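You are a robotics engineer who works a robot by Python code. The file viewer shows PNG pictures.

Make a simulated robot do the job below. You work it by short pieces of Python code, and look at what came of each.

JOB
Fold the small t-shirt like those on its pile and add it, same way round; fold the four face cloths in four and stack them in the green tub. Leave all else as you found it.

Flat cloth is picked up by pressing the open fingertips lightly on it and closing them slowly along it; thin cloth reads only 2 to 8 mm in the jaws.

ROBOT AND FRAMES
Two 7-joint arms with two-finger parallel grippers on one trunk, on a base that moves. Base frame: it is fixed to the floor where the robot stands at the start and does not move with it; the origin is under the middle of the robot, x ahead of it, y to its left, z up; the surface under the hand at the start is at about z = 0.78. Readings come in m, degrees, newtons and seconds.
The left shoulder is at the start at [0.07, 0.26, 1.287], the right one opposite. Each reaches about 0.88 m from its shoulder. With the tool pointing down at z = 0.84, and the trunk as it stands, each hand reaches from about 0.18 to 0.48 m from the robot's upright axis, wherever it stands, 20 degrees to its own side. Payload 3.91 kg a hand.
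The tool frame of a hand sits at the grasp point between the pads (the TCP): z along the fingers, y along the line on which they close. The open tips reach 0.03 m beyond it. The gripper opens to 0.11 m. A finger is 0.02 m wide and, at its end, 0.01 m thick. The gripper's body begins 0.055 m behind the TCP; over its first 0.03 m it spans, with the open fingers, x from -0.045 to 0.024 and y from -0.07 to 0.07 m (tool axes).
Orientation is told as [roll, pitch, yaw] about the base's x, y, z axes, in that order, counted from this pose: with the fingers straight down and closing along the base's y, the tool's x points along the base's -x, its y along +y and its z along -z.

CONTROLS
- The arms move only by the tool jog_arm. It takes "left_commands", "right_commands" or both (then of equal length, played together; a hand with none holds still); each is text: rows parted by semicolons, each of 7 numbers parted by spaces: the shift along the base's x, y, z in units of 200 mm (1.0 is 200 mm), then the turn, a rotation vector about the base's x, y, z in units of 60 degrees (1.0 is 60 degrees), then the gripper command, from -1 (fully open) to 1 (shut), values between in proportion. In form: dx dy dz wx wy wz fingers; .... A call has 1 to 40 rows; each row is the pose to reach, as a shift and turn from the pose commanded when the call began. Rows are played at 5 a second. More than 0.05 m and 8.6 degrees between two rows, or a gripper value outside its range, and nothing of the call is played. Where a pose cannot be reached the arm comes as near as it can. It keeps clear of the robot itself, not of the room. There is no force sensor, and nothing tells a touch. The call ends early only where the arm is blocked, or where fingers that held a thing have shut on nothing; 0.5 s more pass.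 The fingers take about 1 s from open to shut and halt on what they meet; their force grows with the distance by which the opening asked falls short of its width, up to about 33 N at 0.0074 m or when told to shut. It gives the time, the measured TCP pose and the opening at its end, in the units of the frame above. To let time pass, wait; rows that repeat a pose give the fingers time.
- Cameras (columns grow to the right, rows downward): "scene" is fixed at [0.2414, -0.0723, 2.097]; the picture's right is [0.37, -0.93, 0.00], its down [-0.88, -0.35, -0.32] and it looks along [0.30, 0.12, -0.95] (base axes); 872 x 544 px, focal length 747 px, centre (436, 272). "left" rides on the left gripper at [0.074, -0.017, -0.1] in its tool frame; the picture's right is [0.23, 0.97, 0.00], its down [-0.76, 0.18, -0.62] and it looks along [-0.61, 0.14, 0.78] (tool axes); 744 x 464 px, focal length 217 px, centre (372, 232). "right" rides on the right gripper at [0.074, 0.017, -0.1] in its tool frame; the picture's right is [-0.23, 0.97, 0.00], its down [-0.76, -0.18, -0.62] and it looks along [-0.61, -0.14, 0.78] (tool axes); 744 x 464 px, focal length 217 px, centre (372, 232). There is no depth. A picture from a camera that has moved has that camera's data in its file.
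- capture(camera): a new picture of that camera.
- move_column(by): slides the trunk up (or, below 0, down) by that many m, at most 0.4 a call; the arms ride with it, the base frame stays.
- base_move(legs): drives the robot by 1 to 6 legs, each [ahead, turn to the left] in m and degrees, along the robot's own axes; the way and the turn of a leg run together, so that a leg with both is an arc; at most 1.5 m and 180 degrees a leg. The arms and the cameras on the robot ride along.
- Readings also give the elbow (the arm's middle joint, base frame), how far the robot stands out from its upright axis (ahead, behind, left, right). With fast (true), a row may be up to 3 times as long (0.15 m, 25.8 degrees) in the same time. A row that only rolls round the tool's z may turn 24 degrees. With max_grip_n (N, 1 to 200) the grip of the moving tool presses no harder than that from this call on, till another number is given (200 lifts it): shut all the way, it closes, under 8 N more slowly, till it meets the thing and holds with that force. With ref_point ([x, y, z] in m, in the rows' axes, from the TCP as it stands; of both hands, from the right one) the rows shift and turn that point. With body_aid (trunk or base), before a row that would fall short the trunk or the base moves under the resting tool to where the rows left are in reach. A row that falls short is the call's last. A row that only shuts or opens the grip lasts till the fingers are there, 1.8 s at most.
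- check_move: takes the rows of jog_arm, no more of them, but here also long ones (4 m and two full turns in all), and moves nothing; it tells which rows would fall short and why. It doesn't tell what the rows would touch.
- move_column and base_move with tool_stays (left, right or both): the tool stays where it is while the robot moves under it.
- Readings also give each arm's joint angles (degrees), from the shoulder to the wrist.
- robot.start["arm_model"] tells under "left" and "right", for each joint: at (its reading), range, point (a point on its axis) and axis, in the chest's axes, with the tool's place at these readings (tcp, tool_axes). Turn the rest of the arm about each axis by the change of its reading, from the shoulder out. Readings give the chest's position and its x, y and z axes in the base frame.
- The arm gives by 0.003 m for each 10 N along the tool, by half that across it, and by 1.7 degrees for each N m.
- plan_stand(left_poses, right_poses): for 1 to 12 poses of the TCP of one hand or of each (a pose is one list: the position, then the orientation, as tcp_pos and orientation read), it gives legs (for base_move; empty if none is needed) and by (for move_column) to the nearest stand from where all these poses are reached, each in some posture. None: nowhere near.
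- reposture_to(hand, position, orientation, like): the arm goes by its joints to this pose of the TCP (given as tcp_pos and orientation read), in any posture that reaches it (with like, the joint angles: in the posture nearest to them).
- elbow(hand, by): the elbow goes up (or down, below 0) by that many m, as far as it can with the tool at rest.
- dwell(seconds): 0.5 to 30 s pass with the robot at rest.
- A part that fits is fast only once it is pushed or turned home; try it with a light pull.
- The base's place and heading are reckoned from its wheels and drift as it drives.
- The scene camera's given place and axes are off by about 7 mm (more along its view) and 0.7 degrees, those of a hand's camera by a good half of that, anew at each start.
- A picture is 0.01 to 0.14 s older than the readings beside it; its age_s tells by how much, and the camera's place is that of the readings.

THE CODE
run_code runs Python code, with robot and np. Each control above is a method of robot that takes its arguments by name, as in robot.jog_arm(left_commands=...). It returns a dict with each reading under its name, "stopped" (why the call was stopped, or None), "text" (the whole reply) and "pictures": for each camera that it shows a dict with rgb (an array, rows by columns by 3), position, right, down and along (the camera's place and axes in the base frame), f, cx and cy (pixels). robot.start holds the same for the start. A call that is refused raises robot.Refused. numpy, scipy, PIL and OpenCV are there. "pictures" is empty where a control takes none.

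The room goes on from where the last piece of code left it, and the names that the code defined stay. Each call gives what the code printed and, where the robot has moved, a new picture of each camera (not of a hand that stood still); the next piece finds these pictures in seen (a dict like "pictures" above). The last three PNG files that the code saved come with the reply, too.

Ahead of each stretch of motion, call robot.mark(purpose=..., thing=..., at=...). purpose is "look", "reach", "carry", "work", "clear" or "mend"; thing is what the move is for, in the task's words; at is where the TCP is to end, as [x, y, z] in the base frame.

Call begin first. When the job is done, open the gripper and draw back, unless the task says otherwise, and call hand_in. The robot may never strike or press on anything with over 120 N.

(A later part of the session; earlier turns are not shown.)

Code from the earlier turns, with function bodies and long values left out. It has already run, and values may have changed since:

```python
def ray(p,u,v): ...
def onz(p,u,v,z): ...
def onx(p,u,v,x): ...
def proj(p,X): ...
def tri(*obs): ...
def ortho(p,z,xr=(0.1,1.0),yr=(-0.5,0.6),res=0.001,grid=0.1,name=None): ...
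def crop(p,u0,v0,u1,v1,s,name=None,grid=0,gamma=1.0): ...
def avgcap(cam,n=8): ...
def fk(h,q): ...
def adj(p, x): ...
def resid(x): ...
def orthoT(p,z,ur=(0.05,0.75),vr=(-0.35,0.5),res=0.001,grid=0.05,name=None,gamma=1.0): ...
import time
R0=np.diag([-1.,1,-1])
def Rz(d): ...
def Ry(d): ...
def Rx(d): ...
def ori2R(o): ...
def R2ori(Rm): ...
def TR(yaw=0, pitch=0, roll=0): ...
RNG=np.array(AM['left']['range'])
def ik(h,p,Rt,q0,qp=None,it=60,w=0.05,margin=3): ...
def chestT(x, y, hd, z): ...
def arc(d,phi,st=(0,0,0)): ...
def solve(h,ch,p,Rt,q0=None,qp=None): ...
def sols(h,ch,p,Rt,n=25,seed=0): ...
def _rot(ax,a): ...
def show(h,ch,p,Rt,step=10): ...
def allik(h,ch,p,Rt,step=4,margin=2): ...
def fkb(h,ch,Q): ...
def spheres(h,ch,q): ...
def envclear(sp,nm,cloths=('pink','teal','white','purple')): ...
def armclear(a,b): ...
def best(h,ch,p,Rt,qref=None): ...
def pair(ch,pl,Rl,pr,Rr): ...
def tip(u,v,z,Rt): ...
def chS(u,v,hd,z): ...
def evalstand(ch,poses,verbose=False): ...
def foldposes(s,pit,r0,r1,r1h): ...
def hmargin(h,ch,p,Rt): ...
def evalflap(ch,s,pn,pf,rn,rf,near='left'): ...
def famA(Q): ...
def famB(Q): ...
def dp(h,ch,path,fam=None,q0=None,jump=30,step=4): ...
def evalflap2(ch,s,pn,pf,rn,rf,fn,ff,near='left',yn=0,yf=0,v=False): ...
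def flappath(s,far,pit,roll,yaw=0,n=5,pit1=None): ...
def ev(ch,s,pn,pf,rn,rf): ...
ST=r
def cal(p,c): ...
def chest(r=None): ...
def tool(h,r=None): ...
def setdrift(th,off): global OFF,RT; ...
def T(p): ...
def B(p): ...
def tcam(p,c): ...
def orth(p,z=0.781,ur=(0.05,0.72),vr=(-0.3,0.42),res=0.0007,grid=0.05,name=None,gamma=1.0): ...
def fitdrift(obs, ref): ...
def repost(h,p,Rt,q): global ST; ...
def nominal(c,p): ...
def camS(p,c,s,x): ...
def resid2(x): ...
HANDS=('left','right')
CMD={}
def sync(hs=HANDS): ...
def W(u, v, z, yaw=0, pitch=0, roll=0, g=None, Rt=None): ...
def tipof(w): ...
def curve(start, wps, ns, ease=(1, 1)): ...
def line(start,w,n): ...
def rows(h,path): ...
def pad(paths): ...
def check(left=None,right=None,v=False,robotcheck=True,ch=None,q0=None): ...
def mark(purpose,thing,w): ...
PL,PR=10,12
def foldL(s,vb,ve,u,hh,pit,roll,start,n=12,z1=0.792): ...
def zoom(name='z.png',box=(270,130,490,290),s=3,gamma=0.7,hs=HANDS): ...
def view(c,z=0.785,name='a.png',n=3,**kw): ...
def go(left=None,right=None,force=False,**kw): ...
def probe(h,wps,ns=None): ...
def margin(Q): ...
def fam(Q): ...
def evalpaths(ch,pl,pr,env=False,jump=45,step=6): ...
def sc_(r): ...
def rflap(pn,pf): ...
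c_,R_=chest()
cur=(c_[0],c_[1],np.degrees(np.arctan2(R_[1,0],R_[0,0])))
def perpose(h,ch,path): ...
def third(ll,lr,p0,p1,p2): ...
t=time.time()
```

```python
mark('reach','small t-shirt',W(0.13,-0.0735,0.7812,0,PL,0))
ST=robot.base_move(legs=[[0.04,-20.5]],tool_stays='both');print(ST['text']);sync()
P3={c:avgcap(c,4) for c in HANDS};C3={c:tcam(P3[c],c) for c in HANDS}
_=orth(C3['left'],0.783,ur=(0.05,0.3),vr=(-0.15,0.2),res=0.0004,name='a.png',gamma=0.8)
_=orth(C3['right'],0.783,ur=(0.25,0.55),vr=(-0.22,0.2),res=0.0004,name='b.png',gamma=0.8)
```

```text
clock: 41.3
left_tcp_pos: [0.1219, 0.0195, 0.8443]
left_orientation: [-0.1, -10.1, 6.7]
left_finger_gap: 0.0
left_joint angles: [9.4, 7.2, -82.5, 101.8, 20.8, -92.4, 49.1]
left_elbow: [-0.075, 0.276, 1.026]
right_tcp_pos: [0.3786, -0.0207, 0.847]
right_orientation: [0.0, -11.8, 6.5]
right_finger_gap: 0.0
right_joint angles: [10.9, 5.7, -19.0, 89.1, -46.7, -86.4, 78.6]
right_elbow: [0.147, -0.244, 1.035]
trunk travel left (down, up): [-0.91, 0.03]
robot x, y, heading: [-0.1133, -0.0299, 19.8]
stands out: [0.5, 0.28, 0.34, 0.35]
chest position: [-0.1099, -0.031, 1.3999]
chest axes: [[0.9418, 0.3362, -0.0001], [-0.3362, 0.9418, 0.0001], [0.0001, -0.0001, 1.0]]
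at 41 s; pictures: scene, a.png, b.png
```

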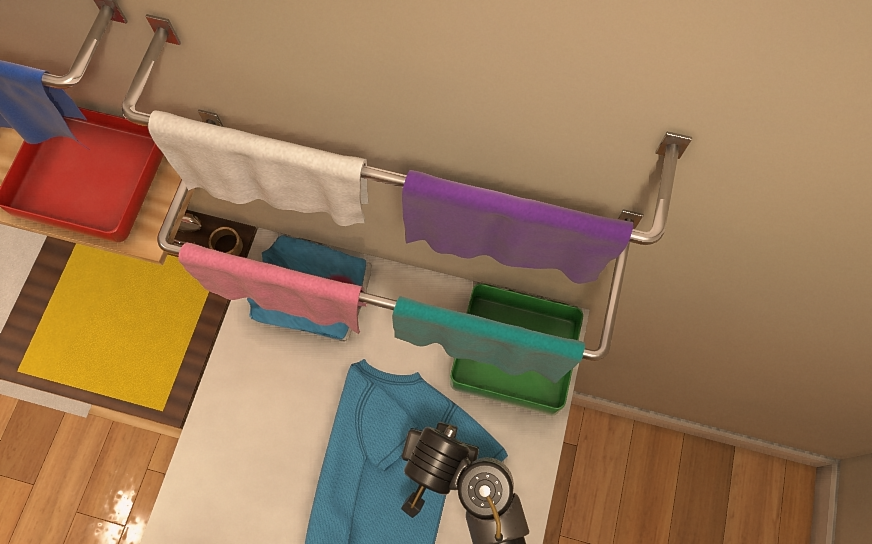

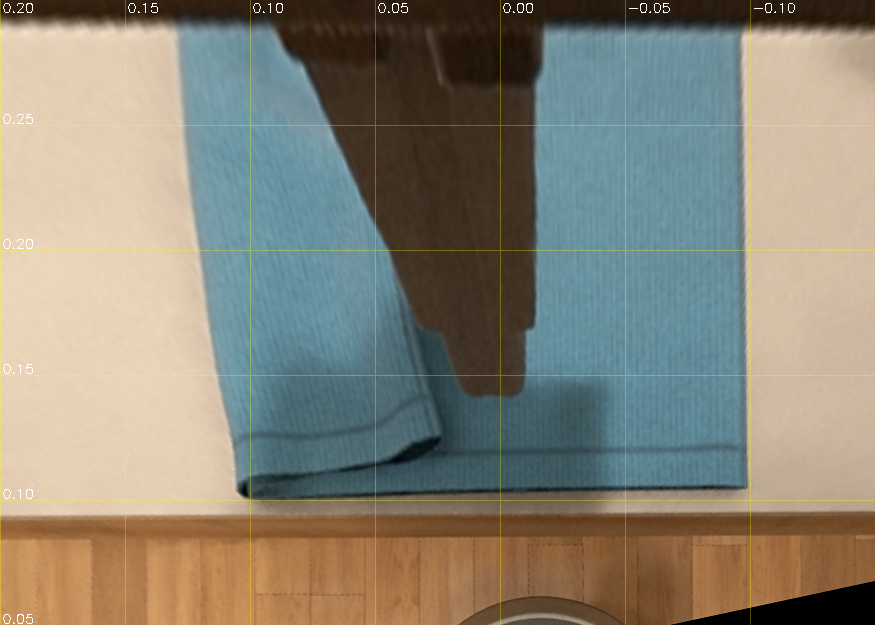

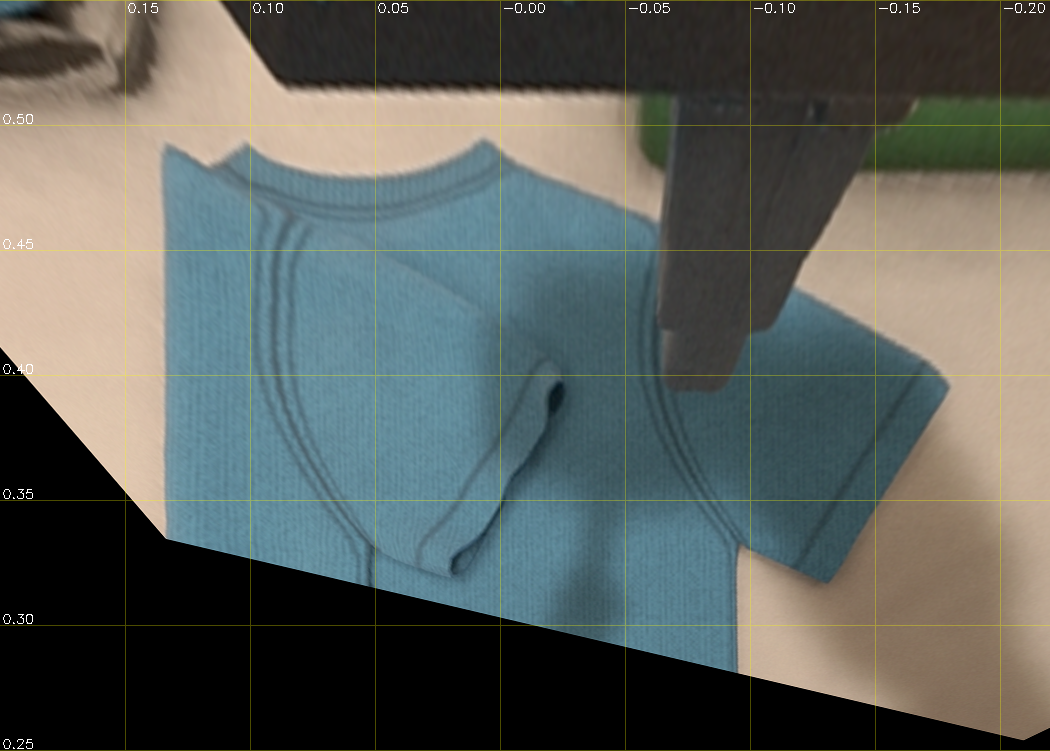

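```python
fitdrift([(0.1055,-0.0985),(0.495,0.0065),(0.396,-0.1795),(0.4935,0.1015)],[(0.1055,-0.097),(0.4945,0.010),(0.397,-0.177),(0.492,0.105)]);sync()
aL=curve(CMD['left'],[W(0.13,-0.066,0.797,0,PL,0,0.035),W(0.13,-0.0735,0.7812,0,PL,0)],[4,3]);aR=curve(CMD['right'],[W(0.378,-0.128,0.798,0,PR,0,0.04),W(0.378,-0.135,0.7812,0,PR,0)],[4,3])
cL=line(aL[-1],W(0.13,-0.0575,0.7817,0,PL,0,0.0),5);cR=line(aR[-1],W(0.378,-0.1165,0.7815,0,PR,0,0.0),5)
fL=foldL(-1,-0.0575,-0.016,0.13,0.028,PL,12,cL[-1],n=12,z1=0.794);fR=foldL(-1,-0.1165,0.063,0.378,0.068,PR,15,cR[-1],n=12,z1=0.799)
oL=curve(fL[-1],[W(0.13,-0.002,0.7925,0,PL,0,0.028),W(0.13,0.035,0.7935,0,PL,12,0.028),W(0.15,0.06,0.84,0,PL,5,0.035)],[3,4,3])
oR=curve(fR[-1],[W(0.382,0.078,0.797,0,PR,-5,0.028),W(0.385,0.145,0.7945,0,PR,0,0.028),W(0.385,0.15,0.84,0,PR+5,0,0.035)],[3,5,3])
def ok(**paths):
    paths=pad({h:p for h,p in paths.items() if p});n=len(next(iter(paths.values())));k=int(np.ceil(n/40));idx=sorted(set(list(range(k-1,n,k))+[n-1]))[-40:]
    t=robot.check_move(**{h+'_commands':rows(h,[p[i] for i in idx]) for h,p in paths.items()})['text']
    if 'every row is in reach' not in t: raise RuntimeError(t)
_=check(aL+cL+fL+oL,aR+cR+fR+oR);ok(left=aL+cL+fL+oL,right=aR+cR+fR+oR)
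mark('reach','small t-shirt',aR[-1])
r=go(aL,aR)
mark('work','small t-shirt',cR[-1])
r=go(cL+[cL[-1]],cR+[cR[-1]]);zoom()
```

```text
drift 0.3471475357274676 [-0.0001 -0.0026  0.    ] res 0.00042037157235930156
left 35 rows, step 0.027 5.0 margin 7 env (0.075, 'table', 'body', 6) end [   8.   11.  -71.  109.    2. -100.   56.]
right 35 rows, step 0.028 4.5 margin 7 env (0.049, 'teal', 'j5', 26) end [ 46. -10. -70.  51. -59. -63. 134.]
arms (0.082, 'body', 'fore', 16)
every row is in reach
left tip [ 0.1299 -0.0739  0.7839] err mm [-0.1 -0.4  2.7] deg [-0.  -0.1 -0.2] gap 0.035 [8.6, -4.1, -84.8, 84.7, 20.3, -86.3, 51.7]
right tip [ 0.3779 -0.1345  0.7835] err mm [-0.   0.6  2.4] deg [-0.1  0.1 -0.3] gap 0.04 [7.6, 13.4, -18.4, 87.9, -44.2, -77.3, 75.7]
t 43.1 chest z 1.4001
left tip [ 0.1295 -0.0589  0.7841] err mm [-0.6 -1.3  2.4] deg [-0.1 -0.2  0.1] gap 0.0039 [8.7, -1.8, -84.5, 87.4, 20.6, -86.5, 51.5]
right tip [ 0.3783 -0.1172  0.7836] err mm [ 0.3 -0.6  2.1] deg [-0.2 -0.1 -0.1] gap 0.0041 [8.9, 12.8, -21.7, 87.2, -41.7, -77.8, 76.1]
t 44.8 chest z 1.3999
at 45 s; pictures: scene, right, left, z.png
```

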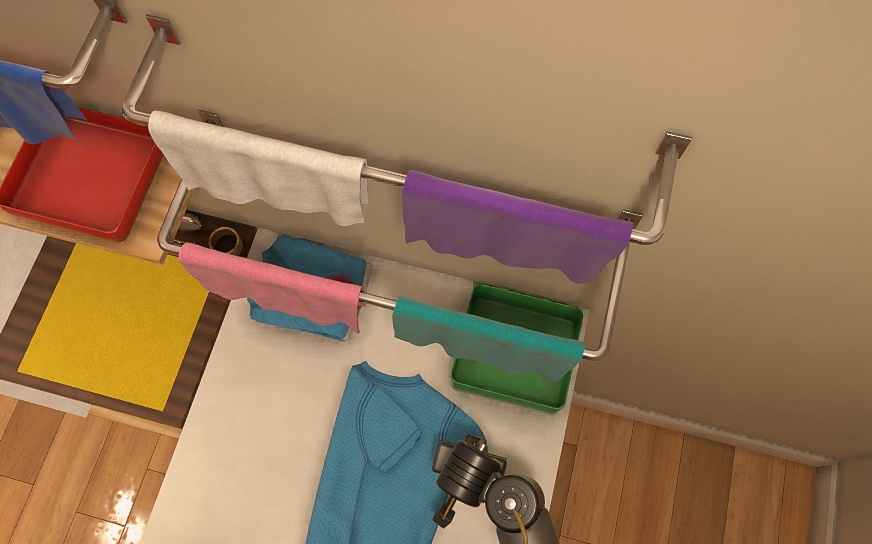

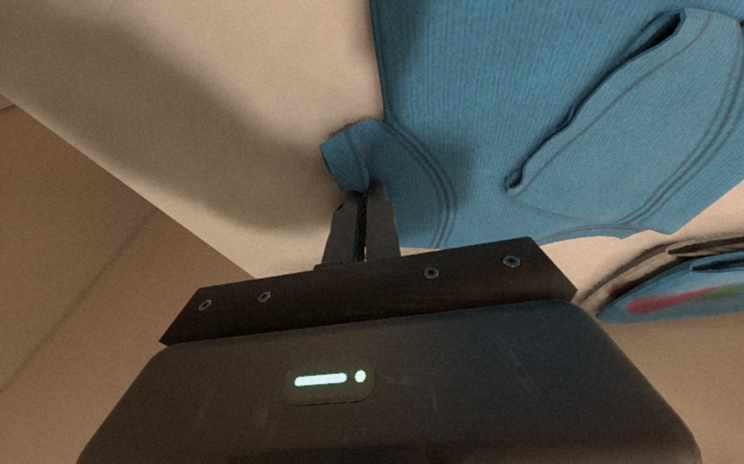

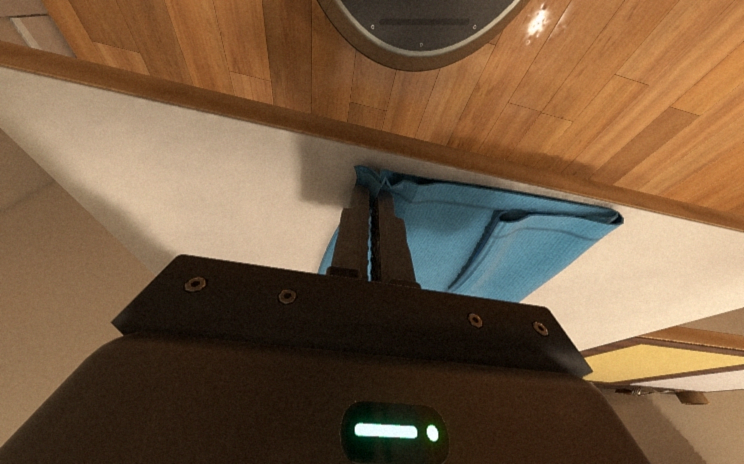

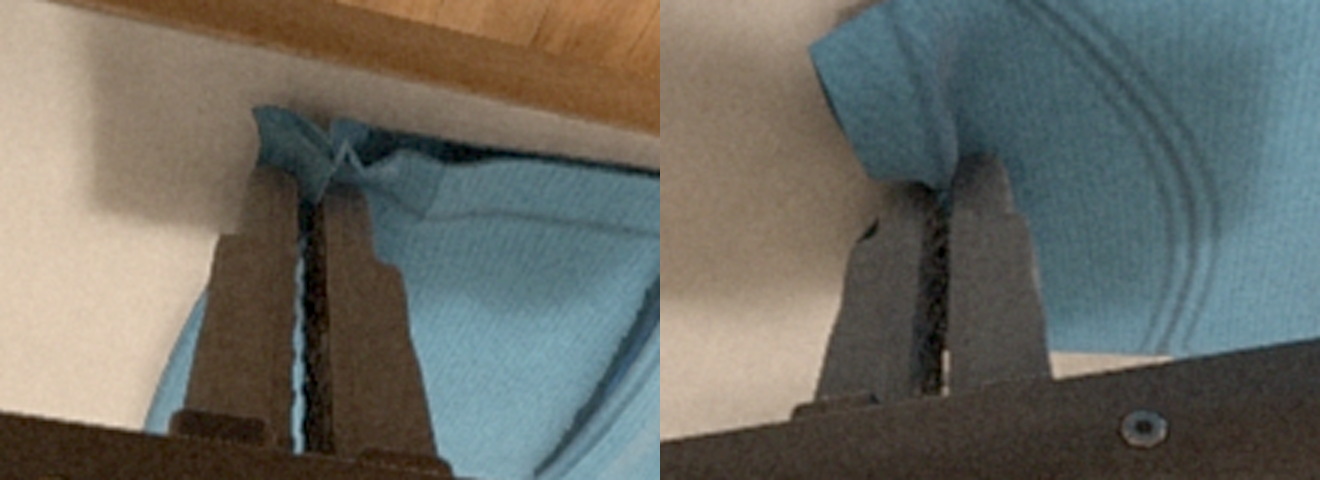

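```python
mark('work','small t-shirt',fR[-1])
r=go(fL,fR)
q=view('scene',0.787,'a.png',ur=(0.1,0.55),vr=(-0.22,0.3),res=0.0005,gamma=0.8)
mark('clear','small t-shirt',oR[-1])
r=go(oL,oR)
P3={c:avgcap(c,4) for c in HANDS};C3={c:tcam(P3[c],c) for c in HANDS}
_=orth(C3['left'],0.786,ur=(0.05,0.35),vr=(-0.15,0.2),res=0.0004,name='b.png',gamma=0.8)
_=orth(C3['right'],0.787,ur=(0.2,0.55),vr=(-0.15,0.25),res=0.0004,name='c.png',gamma=0.8)
```

```text
left tip [ 0.1295 -0.0159  0.7946] err mm [-0.6  0.1  0.6] deg [ 0.1 -0.2  0.1] gap 0.0037 [-6.0, 4.8, -60.7, 100.4, 11.7, -77.3, 36.9]
right tip [0.3779 0.0635 0.799 ] err mm [0.  0.5 0.1] deg [ 0.1  0.2 -0.1] gap 0.0039 [31.8, -7.8, -50.0, 54.1, -33.8, -87.3, 91.3]
t 47.7 chest z 1.3994
left tip [0.1499 0.0603 0.8398] err mm [ 0.   0.2 -0.2] deg [0.2 0.2 0.1] gap 0.0351 [13.8, 11.7, -82.1, 108.1, 23.6, -100.6, 45.4]
right tip [0.3853 0.1495 0.8401] err mm [ 0.3 -0.6  0.1] deg [0.1 0.  0.2] gap 0.0357 [32.4, -9.4, -52.3, 61.1, -27.6, -79.8, 91.6]
t 50.5 chest z 1.3993
at 51 s; pictures: scene, right, left, a.png, b.png, c.png
```

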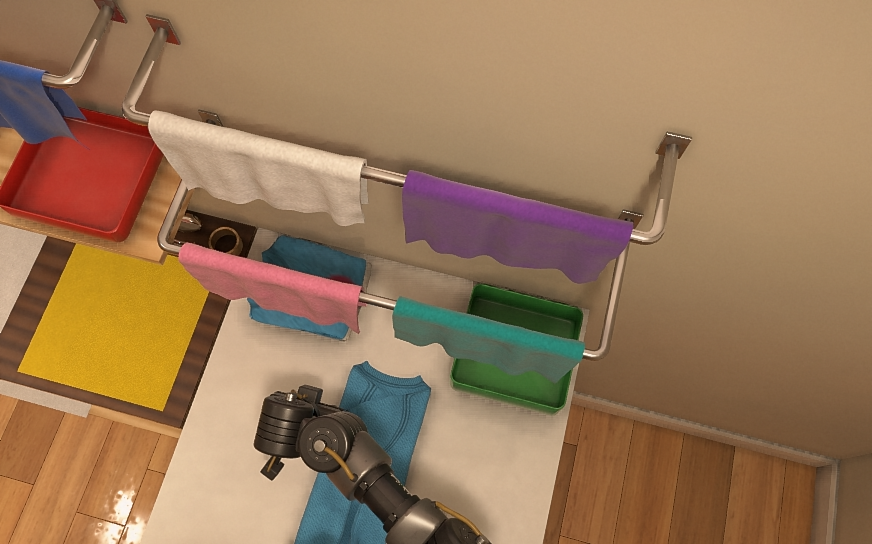

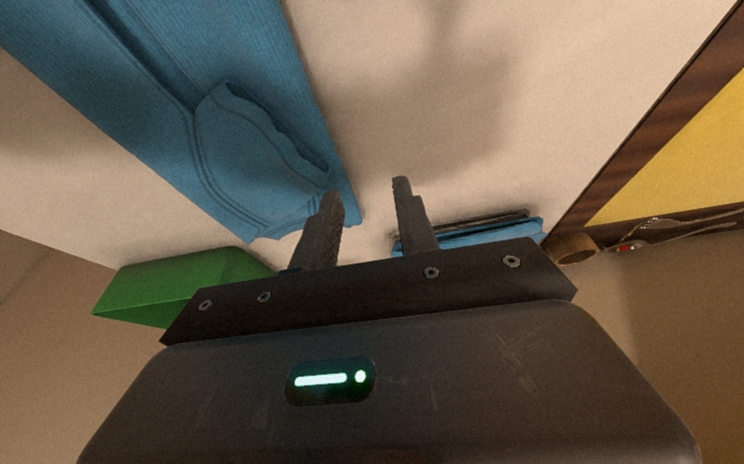

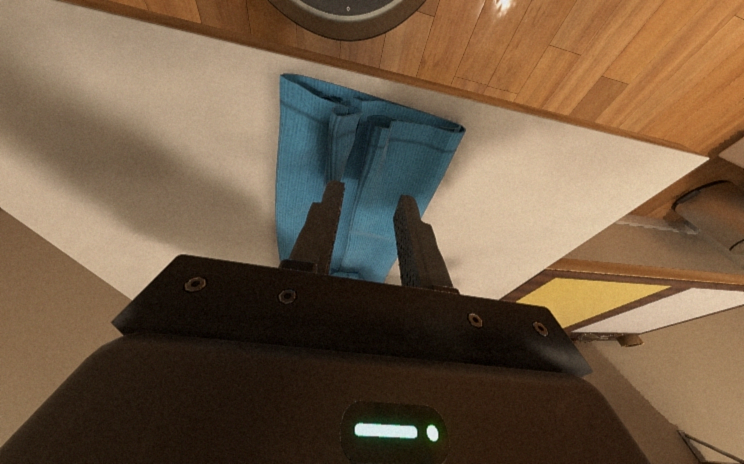

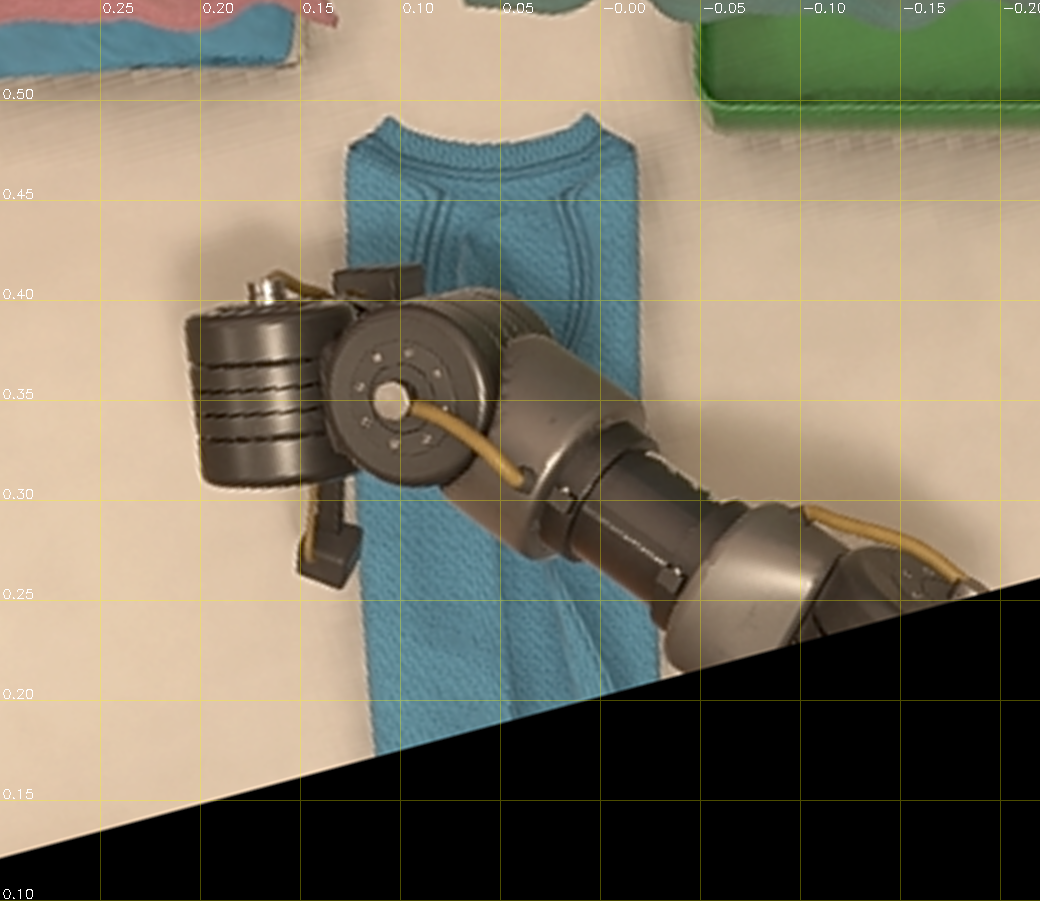

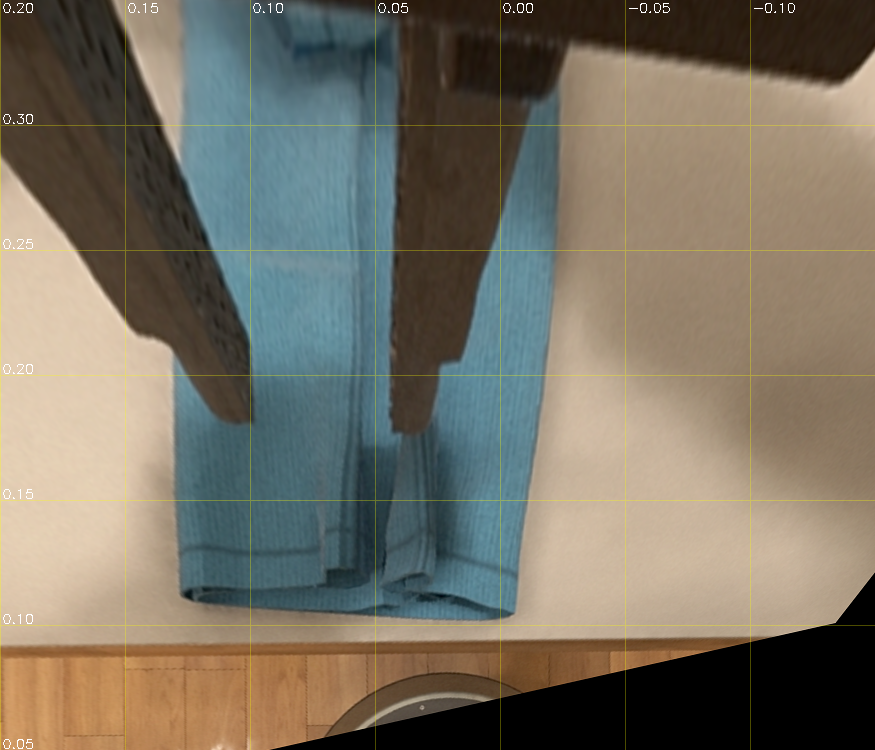

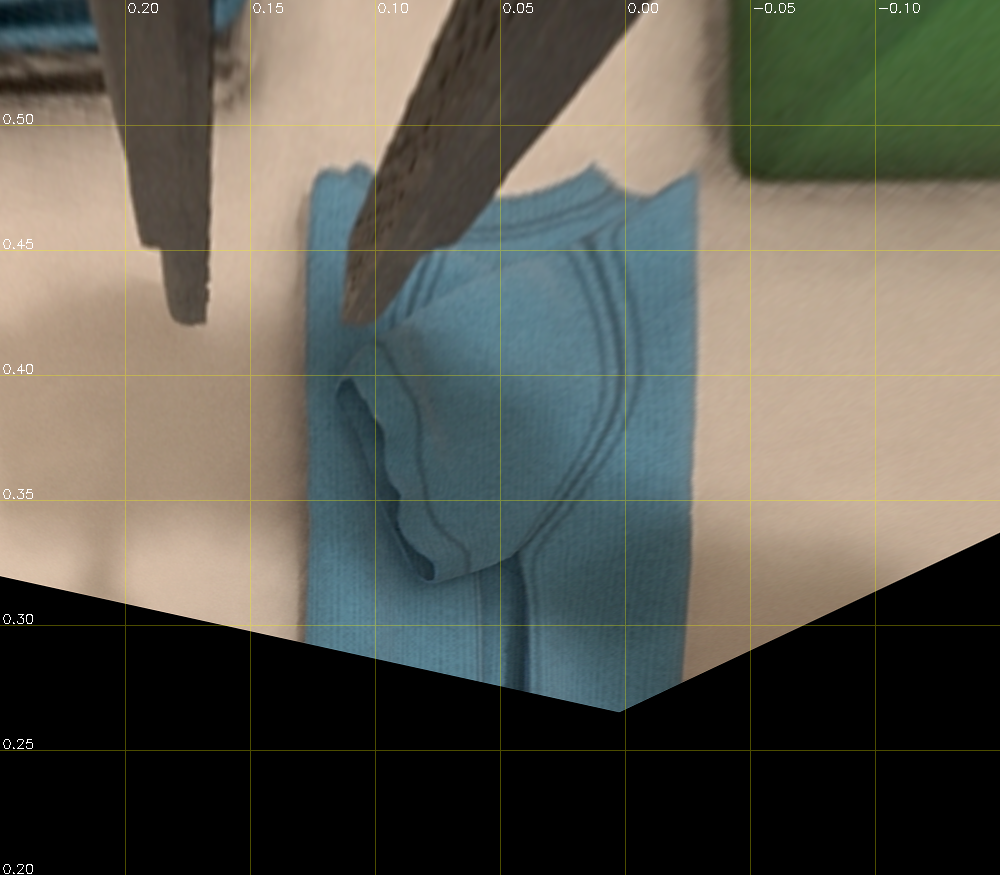

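```python
def plan3(ll,lr,p1,p2):
    UL=0.4545;o={}
    for h,v,yaw,roll in (('left',0.107,-90,-ll),('right',0.001,90,lr)):
        if h=='left': a=curve(CMD[h],[W(0.24,0.17,0.845,-35,10,-5),W(0.42,0.125,0.825,-80,3,roll),W(UL,v,0.80,yaw,0,roll,0.036)],[6,7,4])
        else: a=curve(CMD[h],[W(0.41,0.0,0.84,45,10,8),W(UL-0.005,v-0.005,0.815,85,2,roll),W(UL,v,0.80,yaw,0,roll,0.036)],[7,6,4])
        p=curve(a[-1],[W(UL,v,0.7835,yaw,0,roll)],[3]);c=line(p[-1],W(UL-0.017,v,0.784,yaw,0,roll,0.0),5)
        f=curve(c[-1],[W(0.405,v,0.845,yaw,p1*0.6,roll),W(0.30,v+0.002,0.885,yaw,p1,roll),W(0.195,v+0.004,0.855,yaw,p1,roll),W(0.143,v+0.005,0.808,yaw,p2,roll)],[4,4,4,4])
        o[h]=(a,p,c,f)
    return o
for prm in ((10,15,30,30),(8,10,30,30)):
    o=plan3(*prm);print(prm);_=check(sum(o['left'],[]),sum(o['right'],[]))
```

```text
(10, 15, 30, 30)
left no path at row 20
right 41 rows, step 0.033 8.4 margin 6 env (-0.039, 'teal', 'j5', 15) end [  42.    7. -126.  107.  -25.  -91.   80.]
left hand would fall short: row 5, 6, 7, 8, 9, 10, 11, 12, 13, 14, 15 (row 5: the arm would meet the robot's body; short by 0.04 m and 9.0 degrees; another posture of the arm reaches the last pose; with body_aid the robot looks for a place from which the rows are in reach)
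(8, 10, 30, 30)
left no path at row 19
right 41 rows, step 0.033 8.4 margin 6 env (-0.043, 'teal', 'j5', 16) end [  36.   10. -118.  106.  -23.  -93.   66.]
left hand would fall short: row 5, 6, 7, 8, 9, 10, 11, 12, 13, 14, 15 (row 5: the arm would meet the robot's body; short by 0.032 m and 7.0 degrees; another posture of the arm reaches the last pose; with body_aid the robot looks for a place from which the rows are in reach)
at 51 s; pictures: scene
```

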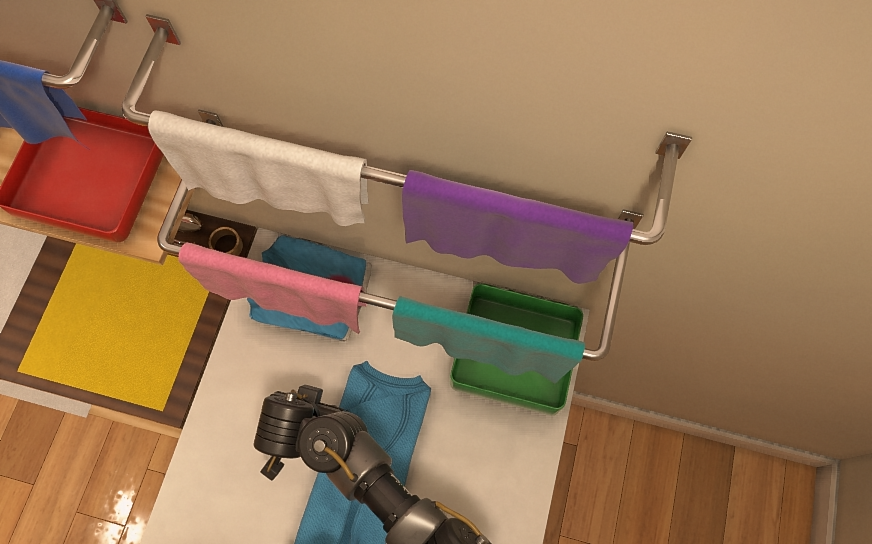

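```python
def TY(yaw,lean,pitch=0,tilt=0):
    # lean about the closing axis, then yaw; 'pitch' about v afterwards; 'tilt' about the tool's x first
    return Ry(-pitch)@Rz(yaw)@Ry(-lean)@Rx(tilt)@R0
def Y(u,v,z,yaw,lean,g=None,pitch=0,tilt=0): return W(u,v,z,g=g,Rt=TY(yaw,lean,pitch,tilt))
def plan3(ya,ln,p1,p2,op=0.036):
    o={}
    for h,s,vc in (('left',1,0.124),('right',-1,-0.016)):
        yaw=-s*ya;d=np.array([np.sin(np.radians(ya)),s*np.cos(np.radians(ya))]);f_=np.array([np.cos(np.radians(ya)),-s*np.sin(np.radians(ya))])
        corner=np.array([0.474,vc]);c0=corner-d*(op/2+0.012)+f_*0.009;c1=c0-d*(op/2-0.002);zc=0.7815+0.01*np.sin(np.radians(ln))
        if h=='left': a=curve(CMD[h],[Y(0.25,0.16,0.85,-ya*0.4,18),Y(c0[0]-0.02,c0[1]+0.015,0.825,yaw,ln),Y(*c0,0.803,yaw,ln,op)],[6,6,3])
        else: a=curve(CMD[h],[Y(0.40,0.0,0.845,ya*0.6,20),Y(c0[0]-0.01,c0[1]-0.015,0.825,yaw,ln),Y(*c0,0.803,yaw,ln,op)],[6,6,3])
        p=curve(a[-1],[Y(*c0,zc,yaw,ln)],[3]);c=line(p[-1],Y(*c1,zc+0.0005,yaw,ln,0.0),5);u,v=c1
        f=curve(c[-1],[Y(u-0.035,v,0.845,yaw,ln,pitch=p1*0.6),Y(0.30,v+0.002,0.885,yaw,ln,pitch=p1),Y(0.195,v+0.004,0.855,yaw,ln,pitch=p1),Y(0.585-u,v+0.005,0.81,yaw,ln,pitch=p2)],[4,4,4,4])
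        o[h]=(a,p,c,f)
    return o
for prm in ((45,25,10,10),(45,30,5,5),(55,30,10,10),(60,35,10,10)):
    o=plan3(*prm);print(prm,tipof(o['left'][2][-1]),tipof(o['right'][2][-1]));_=check(sum(o['left'],[]),sum(o['right'],[]))
```

```text
(45, 25, 10, 10) [0.4478 0.0851 0.7862] [0.4478 0.0229 0.7862]
left 39 rows, step 0.041 6.2 margin 11 env (0.03, 'pink', 'j6', 13) end [-21.  16. -40. 112.  -2. -53. -16.]
right 39 rows, step 0.037 6.0 margin 6 env (0.011, 'teal', 'j5', 13) end [  45.    3. -129.  106.  -35.  -86.  134.]
arms (-0.015, 'body', 'body', 22)
every row is in reach
(45, 30, 5, 5) [0.4478 0.0851 0.787 ] [0.4478 0.0229 0.787 ]
left 39 rows, step 0.04 6.5 margin 11 env (0.043, 'pink', 'j6', 14) end [ 19.  34. -96. 112.  13. -52.  28.]
right 39 rows, step 0.037 6.0 margin 6 env (0.024, 'tub', 'body', 17) end [-25.   3. -51. 107.  39. -46. -28.]
arms (-0.003, 'body', 'body', 22)
every row is in reach
(55, 30, 10, 10) [0.4415 0.0902 0.787 ] [0.4415 0.0178 0.787 ]
left 39 rows, step 0.039 7.8 margin 5 env (0.036, 'pink', 'j6', 13) end [ 10.  35. -81. 111.   3. -45.  14.]
right 39 rows, step 0.037 7.4 margin 6 env (0.021, 'tub', 'body', 17) end [-28.   4. -44. 108.  27. -43. -34.]
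arms (0.029, 'body', 'body', 22)
every row is in reach
(60, 35, 10, 10) [0.4387 0.0932 0.7877] [0.4387 0.0148 0.7877]
left 39 rows, step 0.039 8.8 margin 2 env (0.044, 'pink', 'j6', 12) end [ 24.  38. -99. 109.   9. -36.  20.]
right 39 rows, step 0.037 8.0 margin 6 env (0.018, 'tub', 'body', 17) end [-26.  10. -44. 108.  17. -39. -26.]
arms (0.048, 'body', 'cam', 2)
every row is in reach
at 51 s; pictures: scene
```

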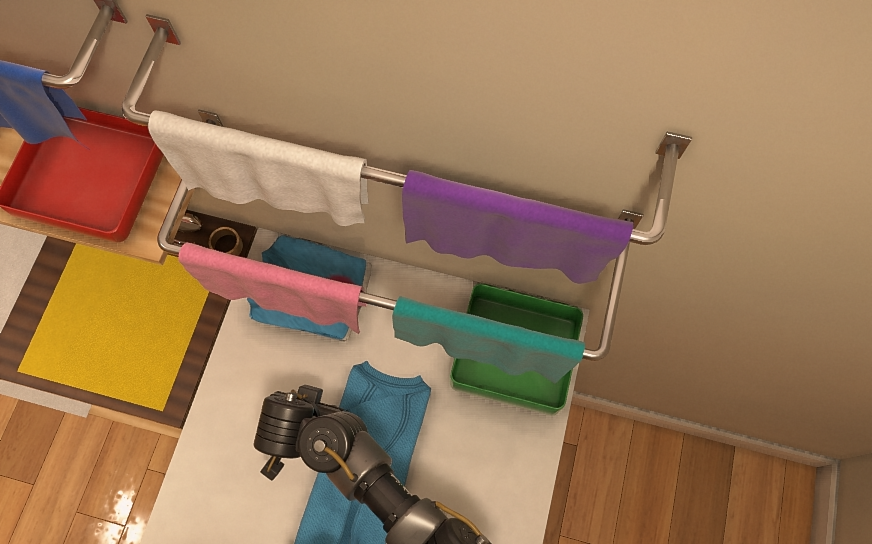

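```python
o=plan3(57,30,10,10)
mark('reach','small t-shirt',o['right'][1][-1])
r=go(o['left'][0]+o['left'][1],o['right'][0]+o['right'][1]);zoom()
```

```text
left tip [0.454  0.1002 0.7891] err mm [0.2 0.2 2.6] deg [-0.1 -0.1  0.1] gap 0.0351 [31.5, -7.0, -12.1, 40.4, -38.7, -47.5, -21.0]
right tip [0.4533 0.0081 0.7883] err mm [-0.7  0.3  1.8] deg [-0.1 -0.3 -0.1] gap 0.0356 [28.9, 17.7, -50.1, 68.8, -35.3, -35.8, 39.6]
t 55.6 chest z 1.4
at 56 s; pictures: scene, right, left, z.png
```

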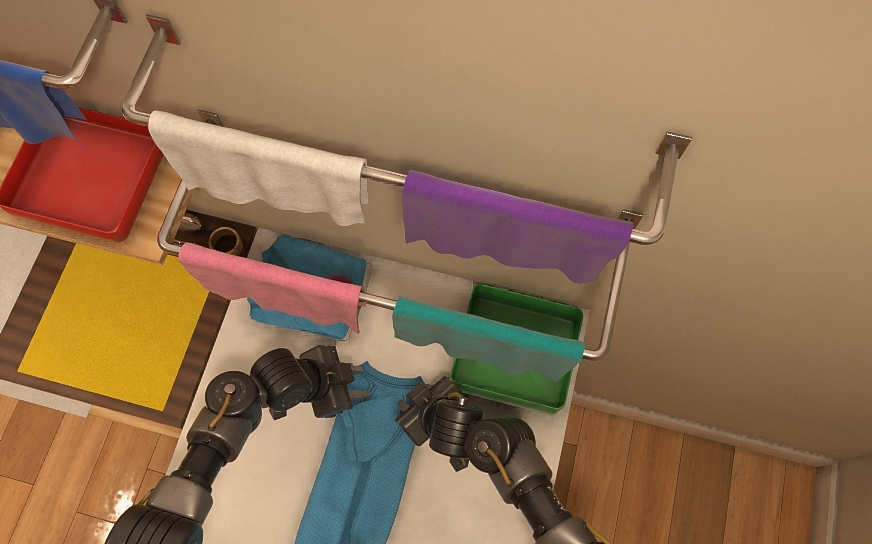

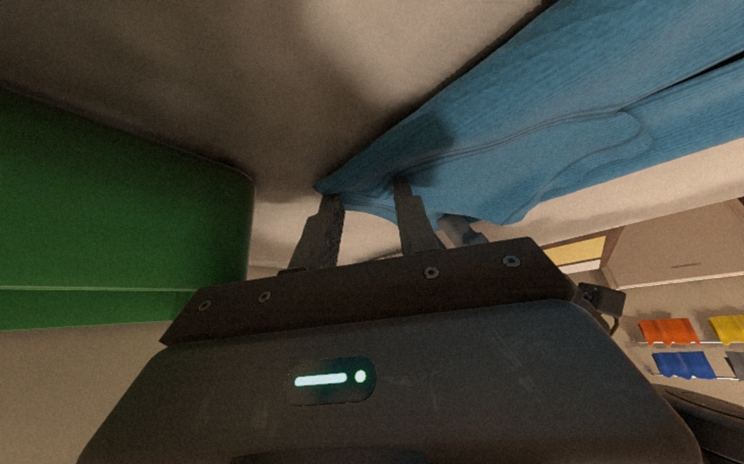

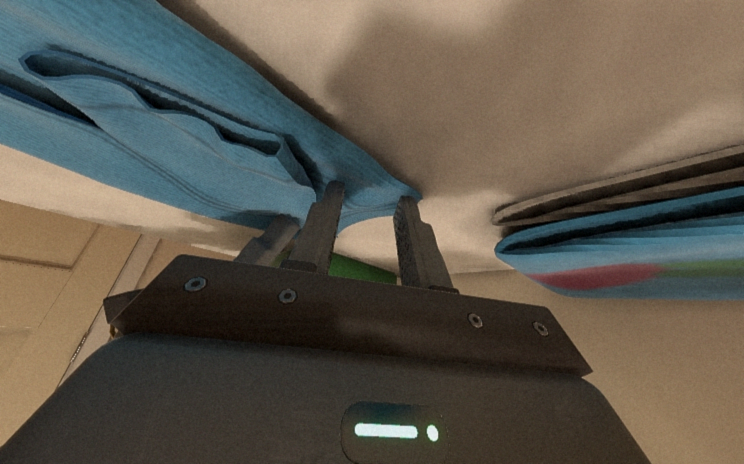

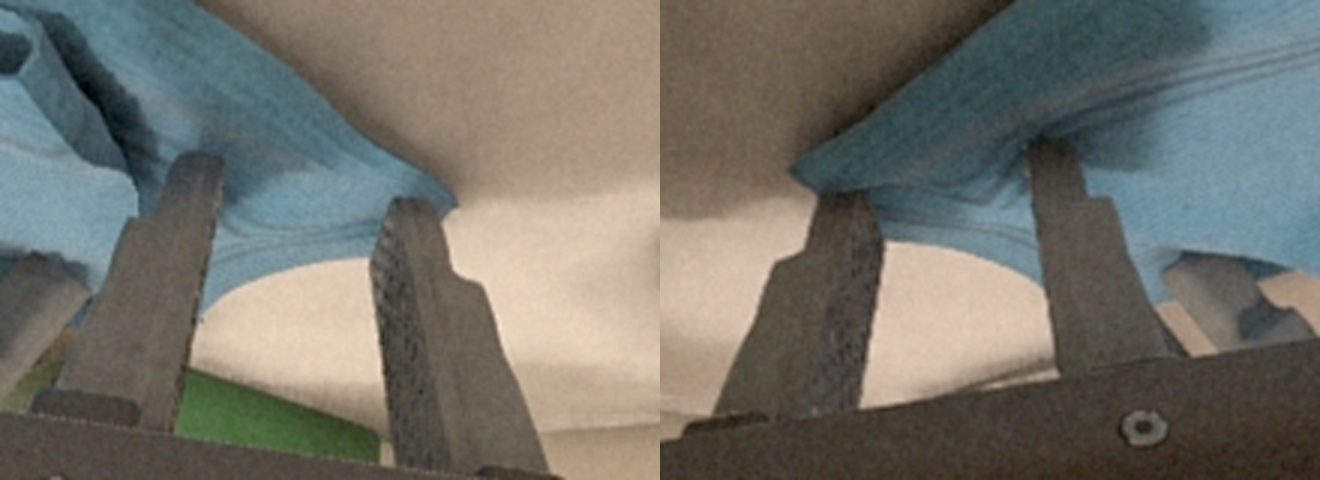

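```python
P4={c:avgcap(c,4) for c in HANDS};C4={c:tcam(P4[c],c) for c in HANDS}
crop(P4['left'],470,130,744,320,4,'a.png',grid=20,gamma=0.7)
mark('work','small t-shirt',o['right'][2][-1])
cL,cR=o['left'][2],o['right'][2]
r=go(cL+[cL[-1]],cR+[cR[-1]]);zoom()
```

```text
left tip [0.4413 0.0916 0.7893] err mm [0.8 0.3 2.2] deg [-0.1 -0.5  0.1] gap 0.003 [28.1, -6.9, -13.0, 46.4, -39.4, -49.4, -19.0]
right tip [0.441  0.0166 0.7886] err mm [ 0.5 -0.2  1.4] deg [ 0.4 -0.3 -0.2] gap 0.0003 [27.6, 17.5, -50.4, 71.1, -34.5, -37.1, 40.1]
t 56.9 chest z 1.3998
at 57 s; pictures: scene, right, left, a.png, z.png
```

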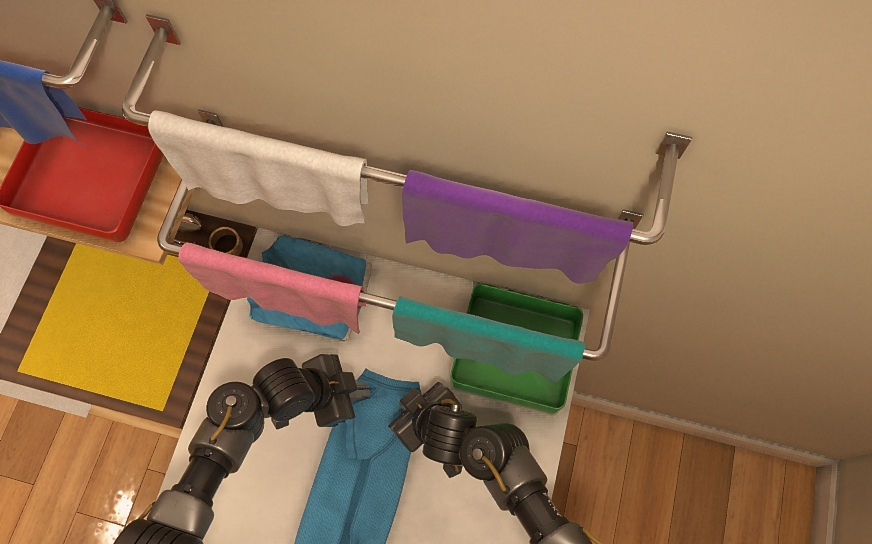

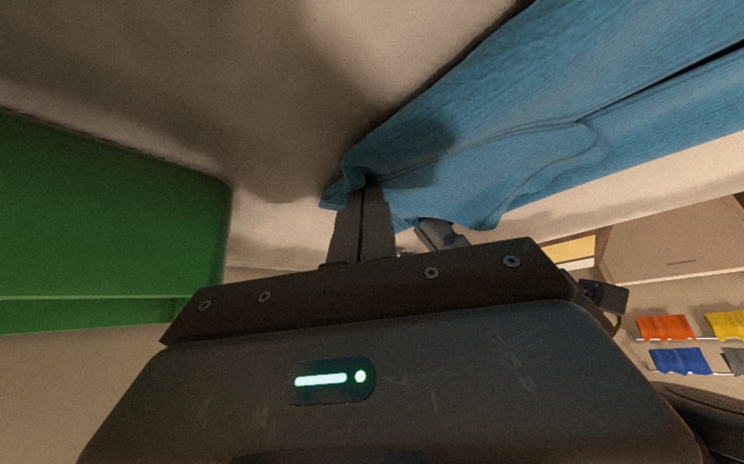

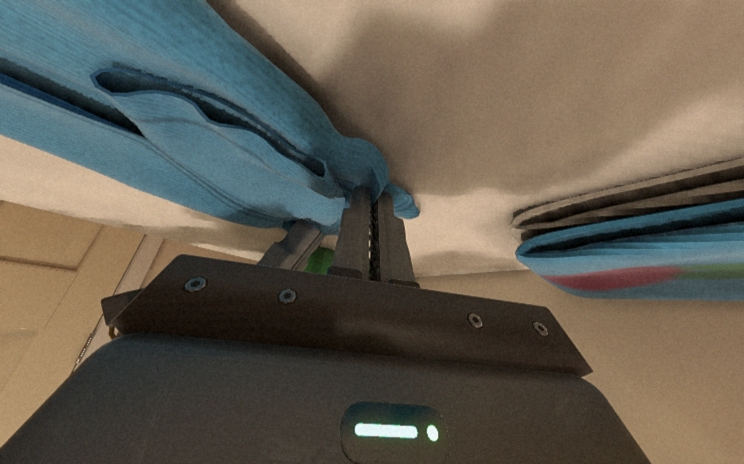

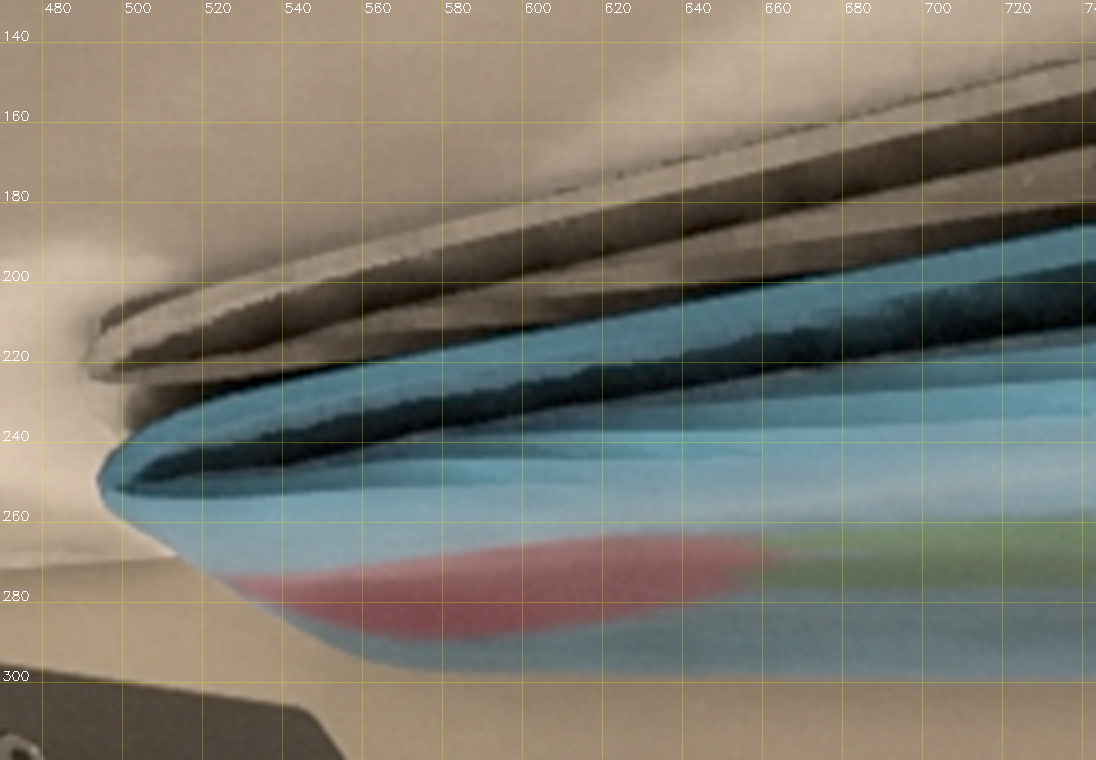

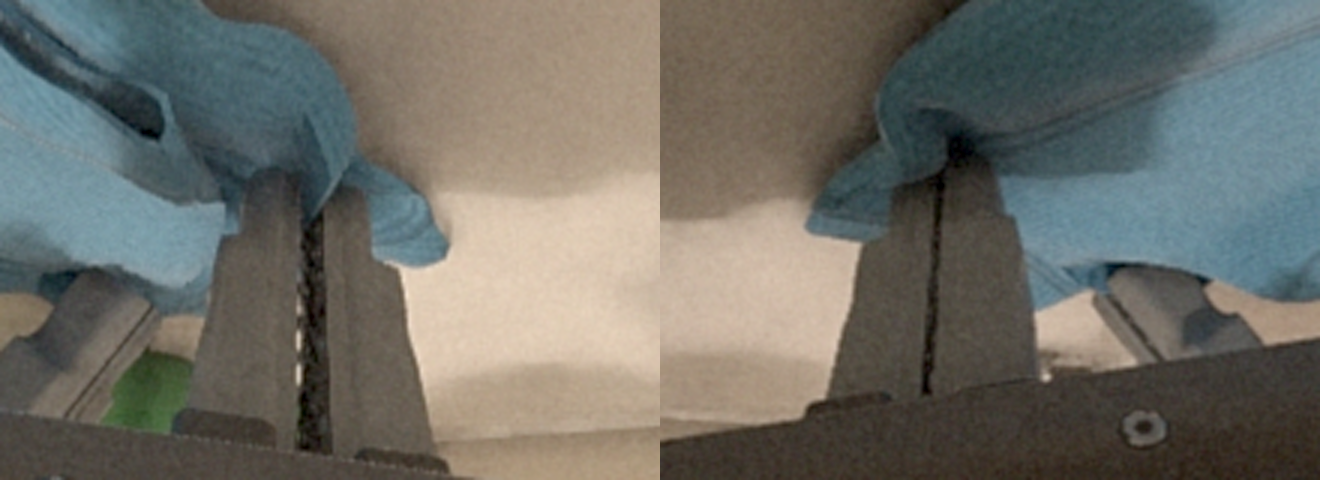

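```python
def f3(h,u,z,dv=0,pitch=0,g=None):
    s=1 if h=='left' else -1;return Y(u,(0.0913 if s==1 else 0.0167)+dv,z,-57*s,30,g,pitch=pitch)
lL=curve(CMD['left'],[f3('left',0.43,0.818,0,3)],[4]);lR=curve(CMD['right'],[f3('right',0.43,0.818,0,3)],[4])
mark('work','small t-shirt',f3('right',0.15,0.81))
r=go(lL,lR);zoom()
```

```text
left tip [0.4295 0.0913 0.8176] err mm [-0.4  0.  -0.3] deg [0.1 0.3 0. ] gap 0.003 [23.0, -6.2, -11.9, 60.1, -44.5, -55.1, -14.0]
right tip [0.4298 0.0168 0.8179] err mm [-0.1  0.  -0.1] deg [0.2 0.1 0. ] gap 0.0 [25.7, 19.9, -50.1, 81.1, -34.8, -43.1, 42.4]
t 58.1 chest z 1.3997
at 58 s; pictures: scene, right, left, z.png
```

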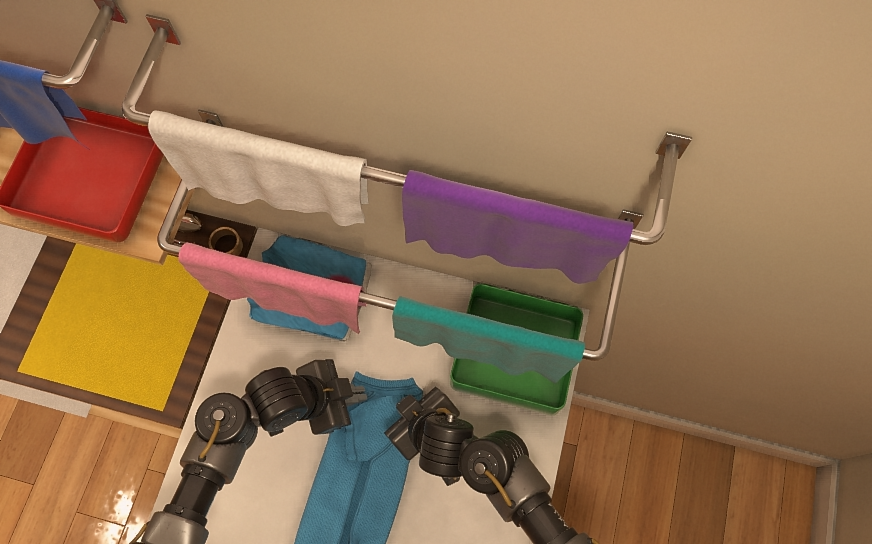

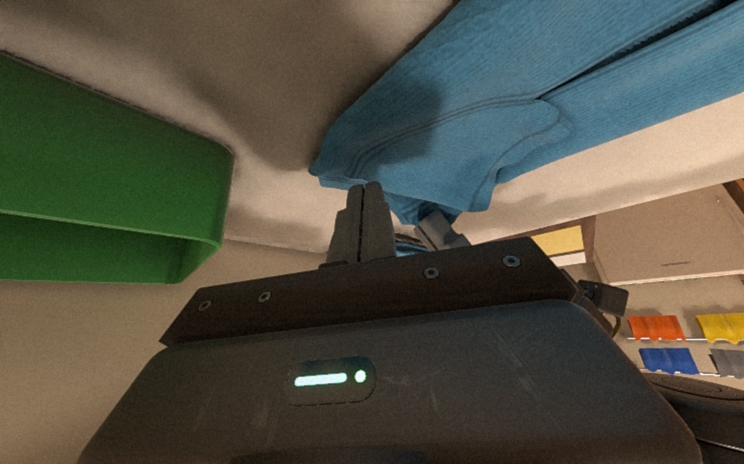

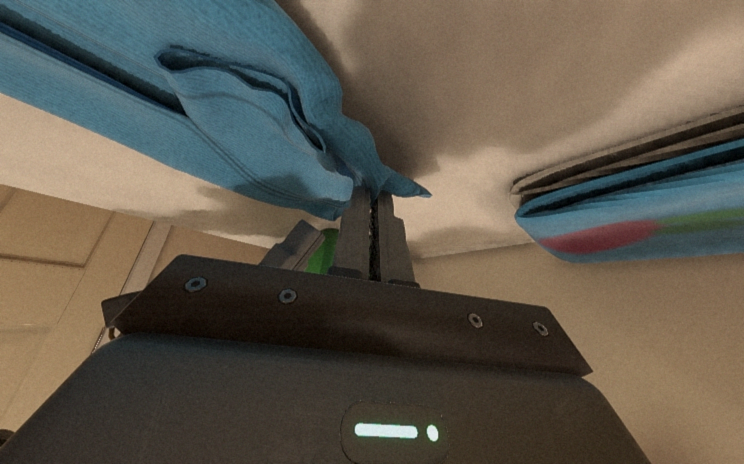

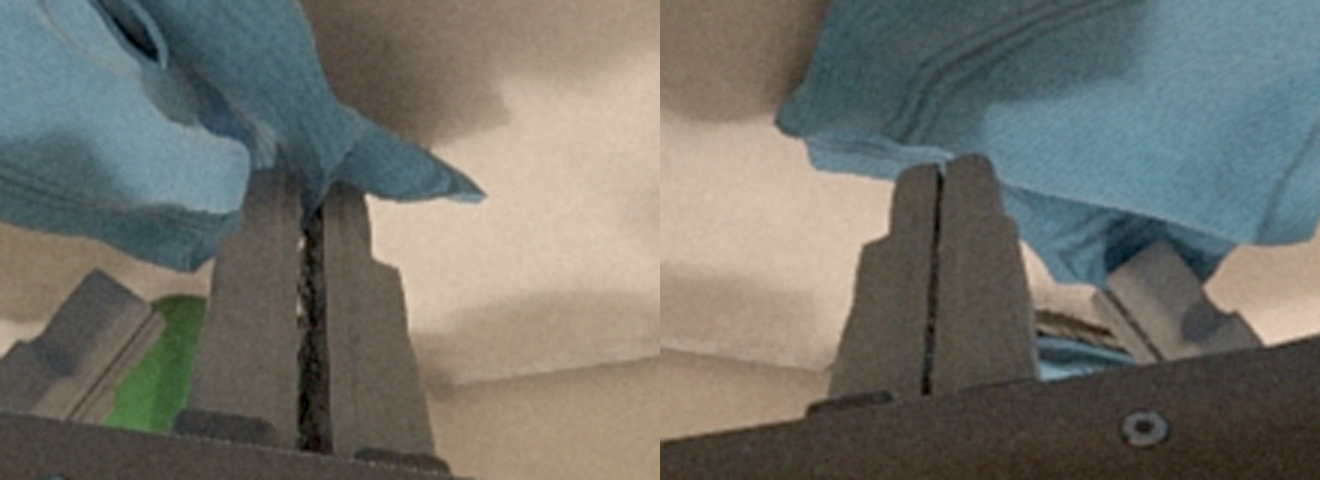

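```python
q=view('scene',0.787,'a.png',ur=(0.25,0.55),vr=(-0.12,0.22),res=0.0004,gamma=0.8)
q=view('right',0.787,'b.png',ur=(0.25,0.55),vr=(-0.12,0.22),res=0.0004,gamma=0.8)
for ya,ln in ((57,20),(45,18),(70,18),(35,18)):
    w=Y(0.438,0.004,0.785,ya,ln,0.05);a=curve(CMD['right'],[Y(0.435,0.0,0.812,ya,ln,0.05),w],[4,3]);print(ya,ln)
    _=check(curve(CMD['left'],[f3('left',0.437,0.797)],[7]),a,robotcheck=False)
```

```text
57 20
left 7 rows, step 0.005 0.6 margin 16 env (0.053, 'pink', 'j6', 4) end [ 33.  -0. -32.  48. -47. -39.   4.]
right 7 rows, step 0.013 4.1 margin 31 env (0.015, 'teal', 'j5', 3) end [ 33.  15. -51.  66. -47. -44.  48.]
arms (0.034, 'body', 'body', 6)
45 18
left 7 rows, step 0.005 0.6 margin 16 env (0.053, 'pink', 'j6', 4) end [ 33.  -0. -32.  48. -47. -39.   4.]
right 7 rows, step 0.013 6.4 margin 33 env (0.025, 'teal', 'j6', 3) end [ 26.  10. -37.  68. -42. -57.  44.]
arms (0.021, 'body', 'body', 6)
70 18
left 7 rows, step 0.005 0.6 margin 16 env (0.053, 'pink', 'j6', 4) end [ 33.  -0. -32.  48. -47. -39.   4.]
right 7 rows, step 0.013 6.5 margin 25 env (-0.009, 'teal', 'j5', 3) end [ 37.  14. -54.  60. -53. -38.  40.]
arms (0.037, 'body', 'body', 0)
35 18
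left 7 rows, step 0.005 0.6 margin 16 env (0.053, 'pink', 'j6', 4) end [ 33.  -0. -32.  48. -47. -39.   4.]
right 7 rows, step 0.013 9.0 margin 25 env (0.033, 'teal', 'j6', 3) end [ 21.   6. -32.  70. -32. -64.  40.]
arms (0.014, 'body', 'body', 6)
at 58 s; pictures: a.png, b.png
```

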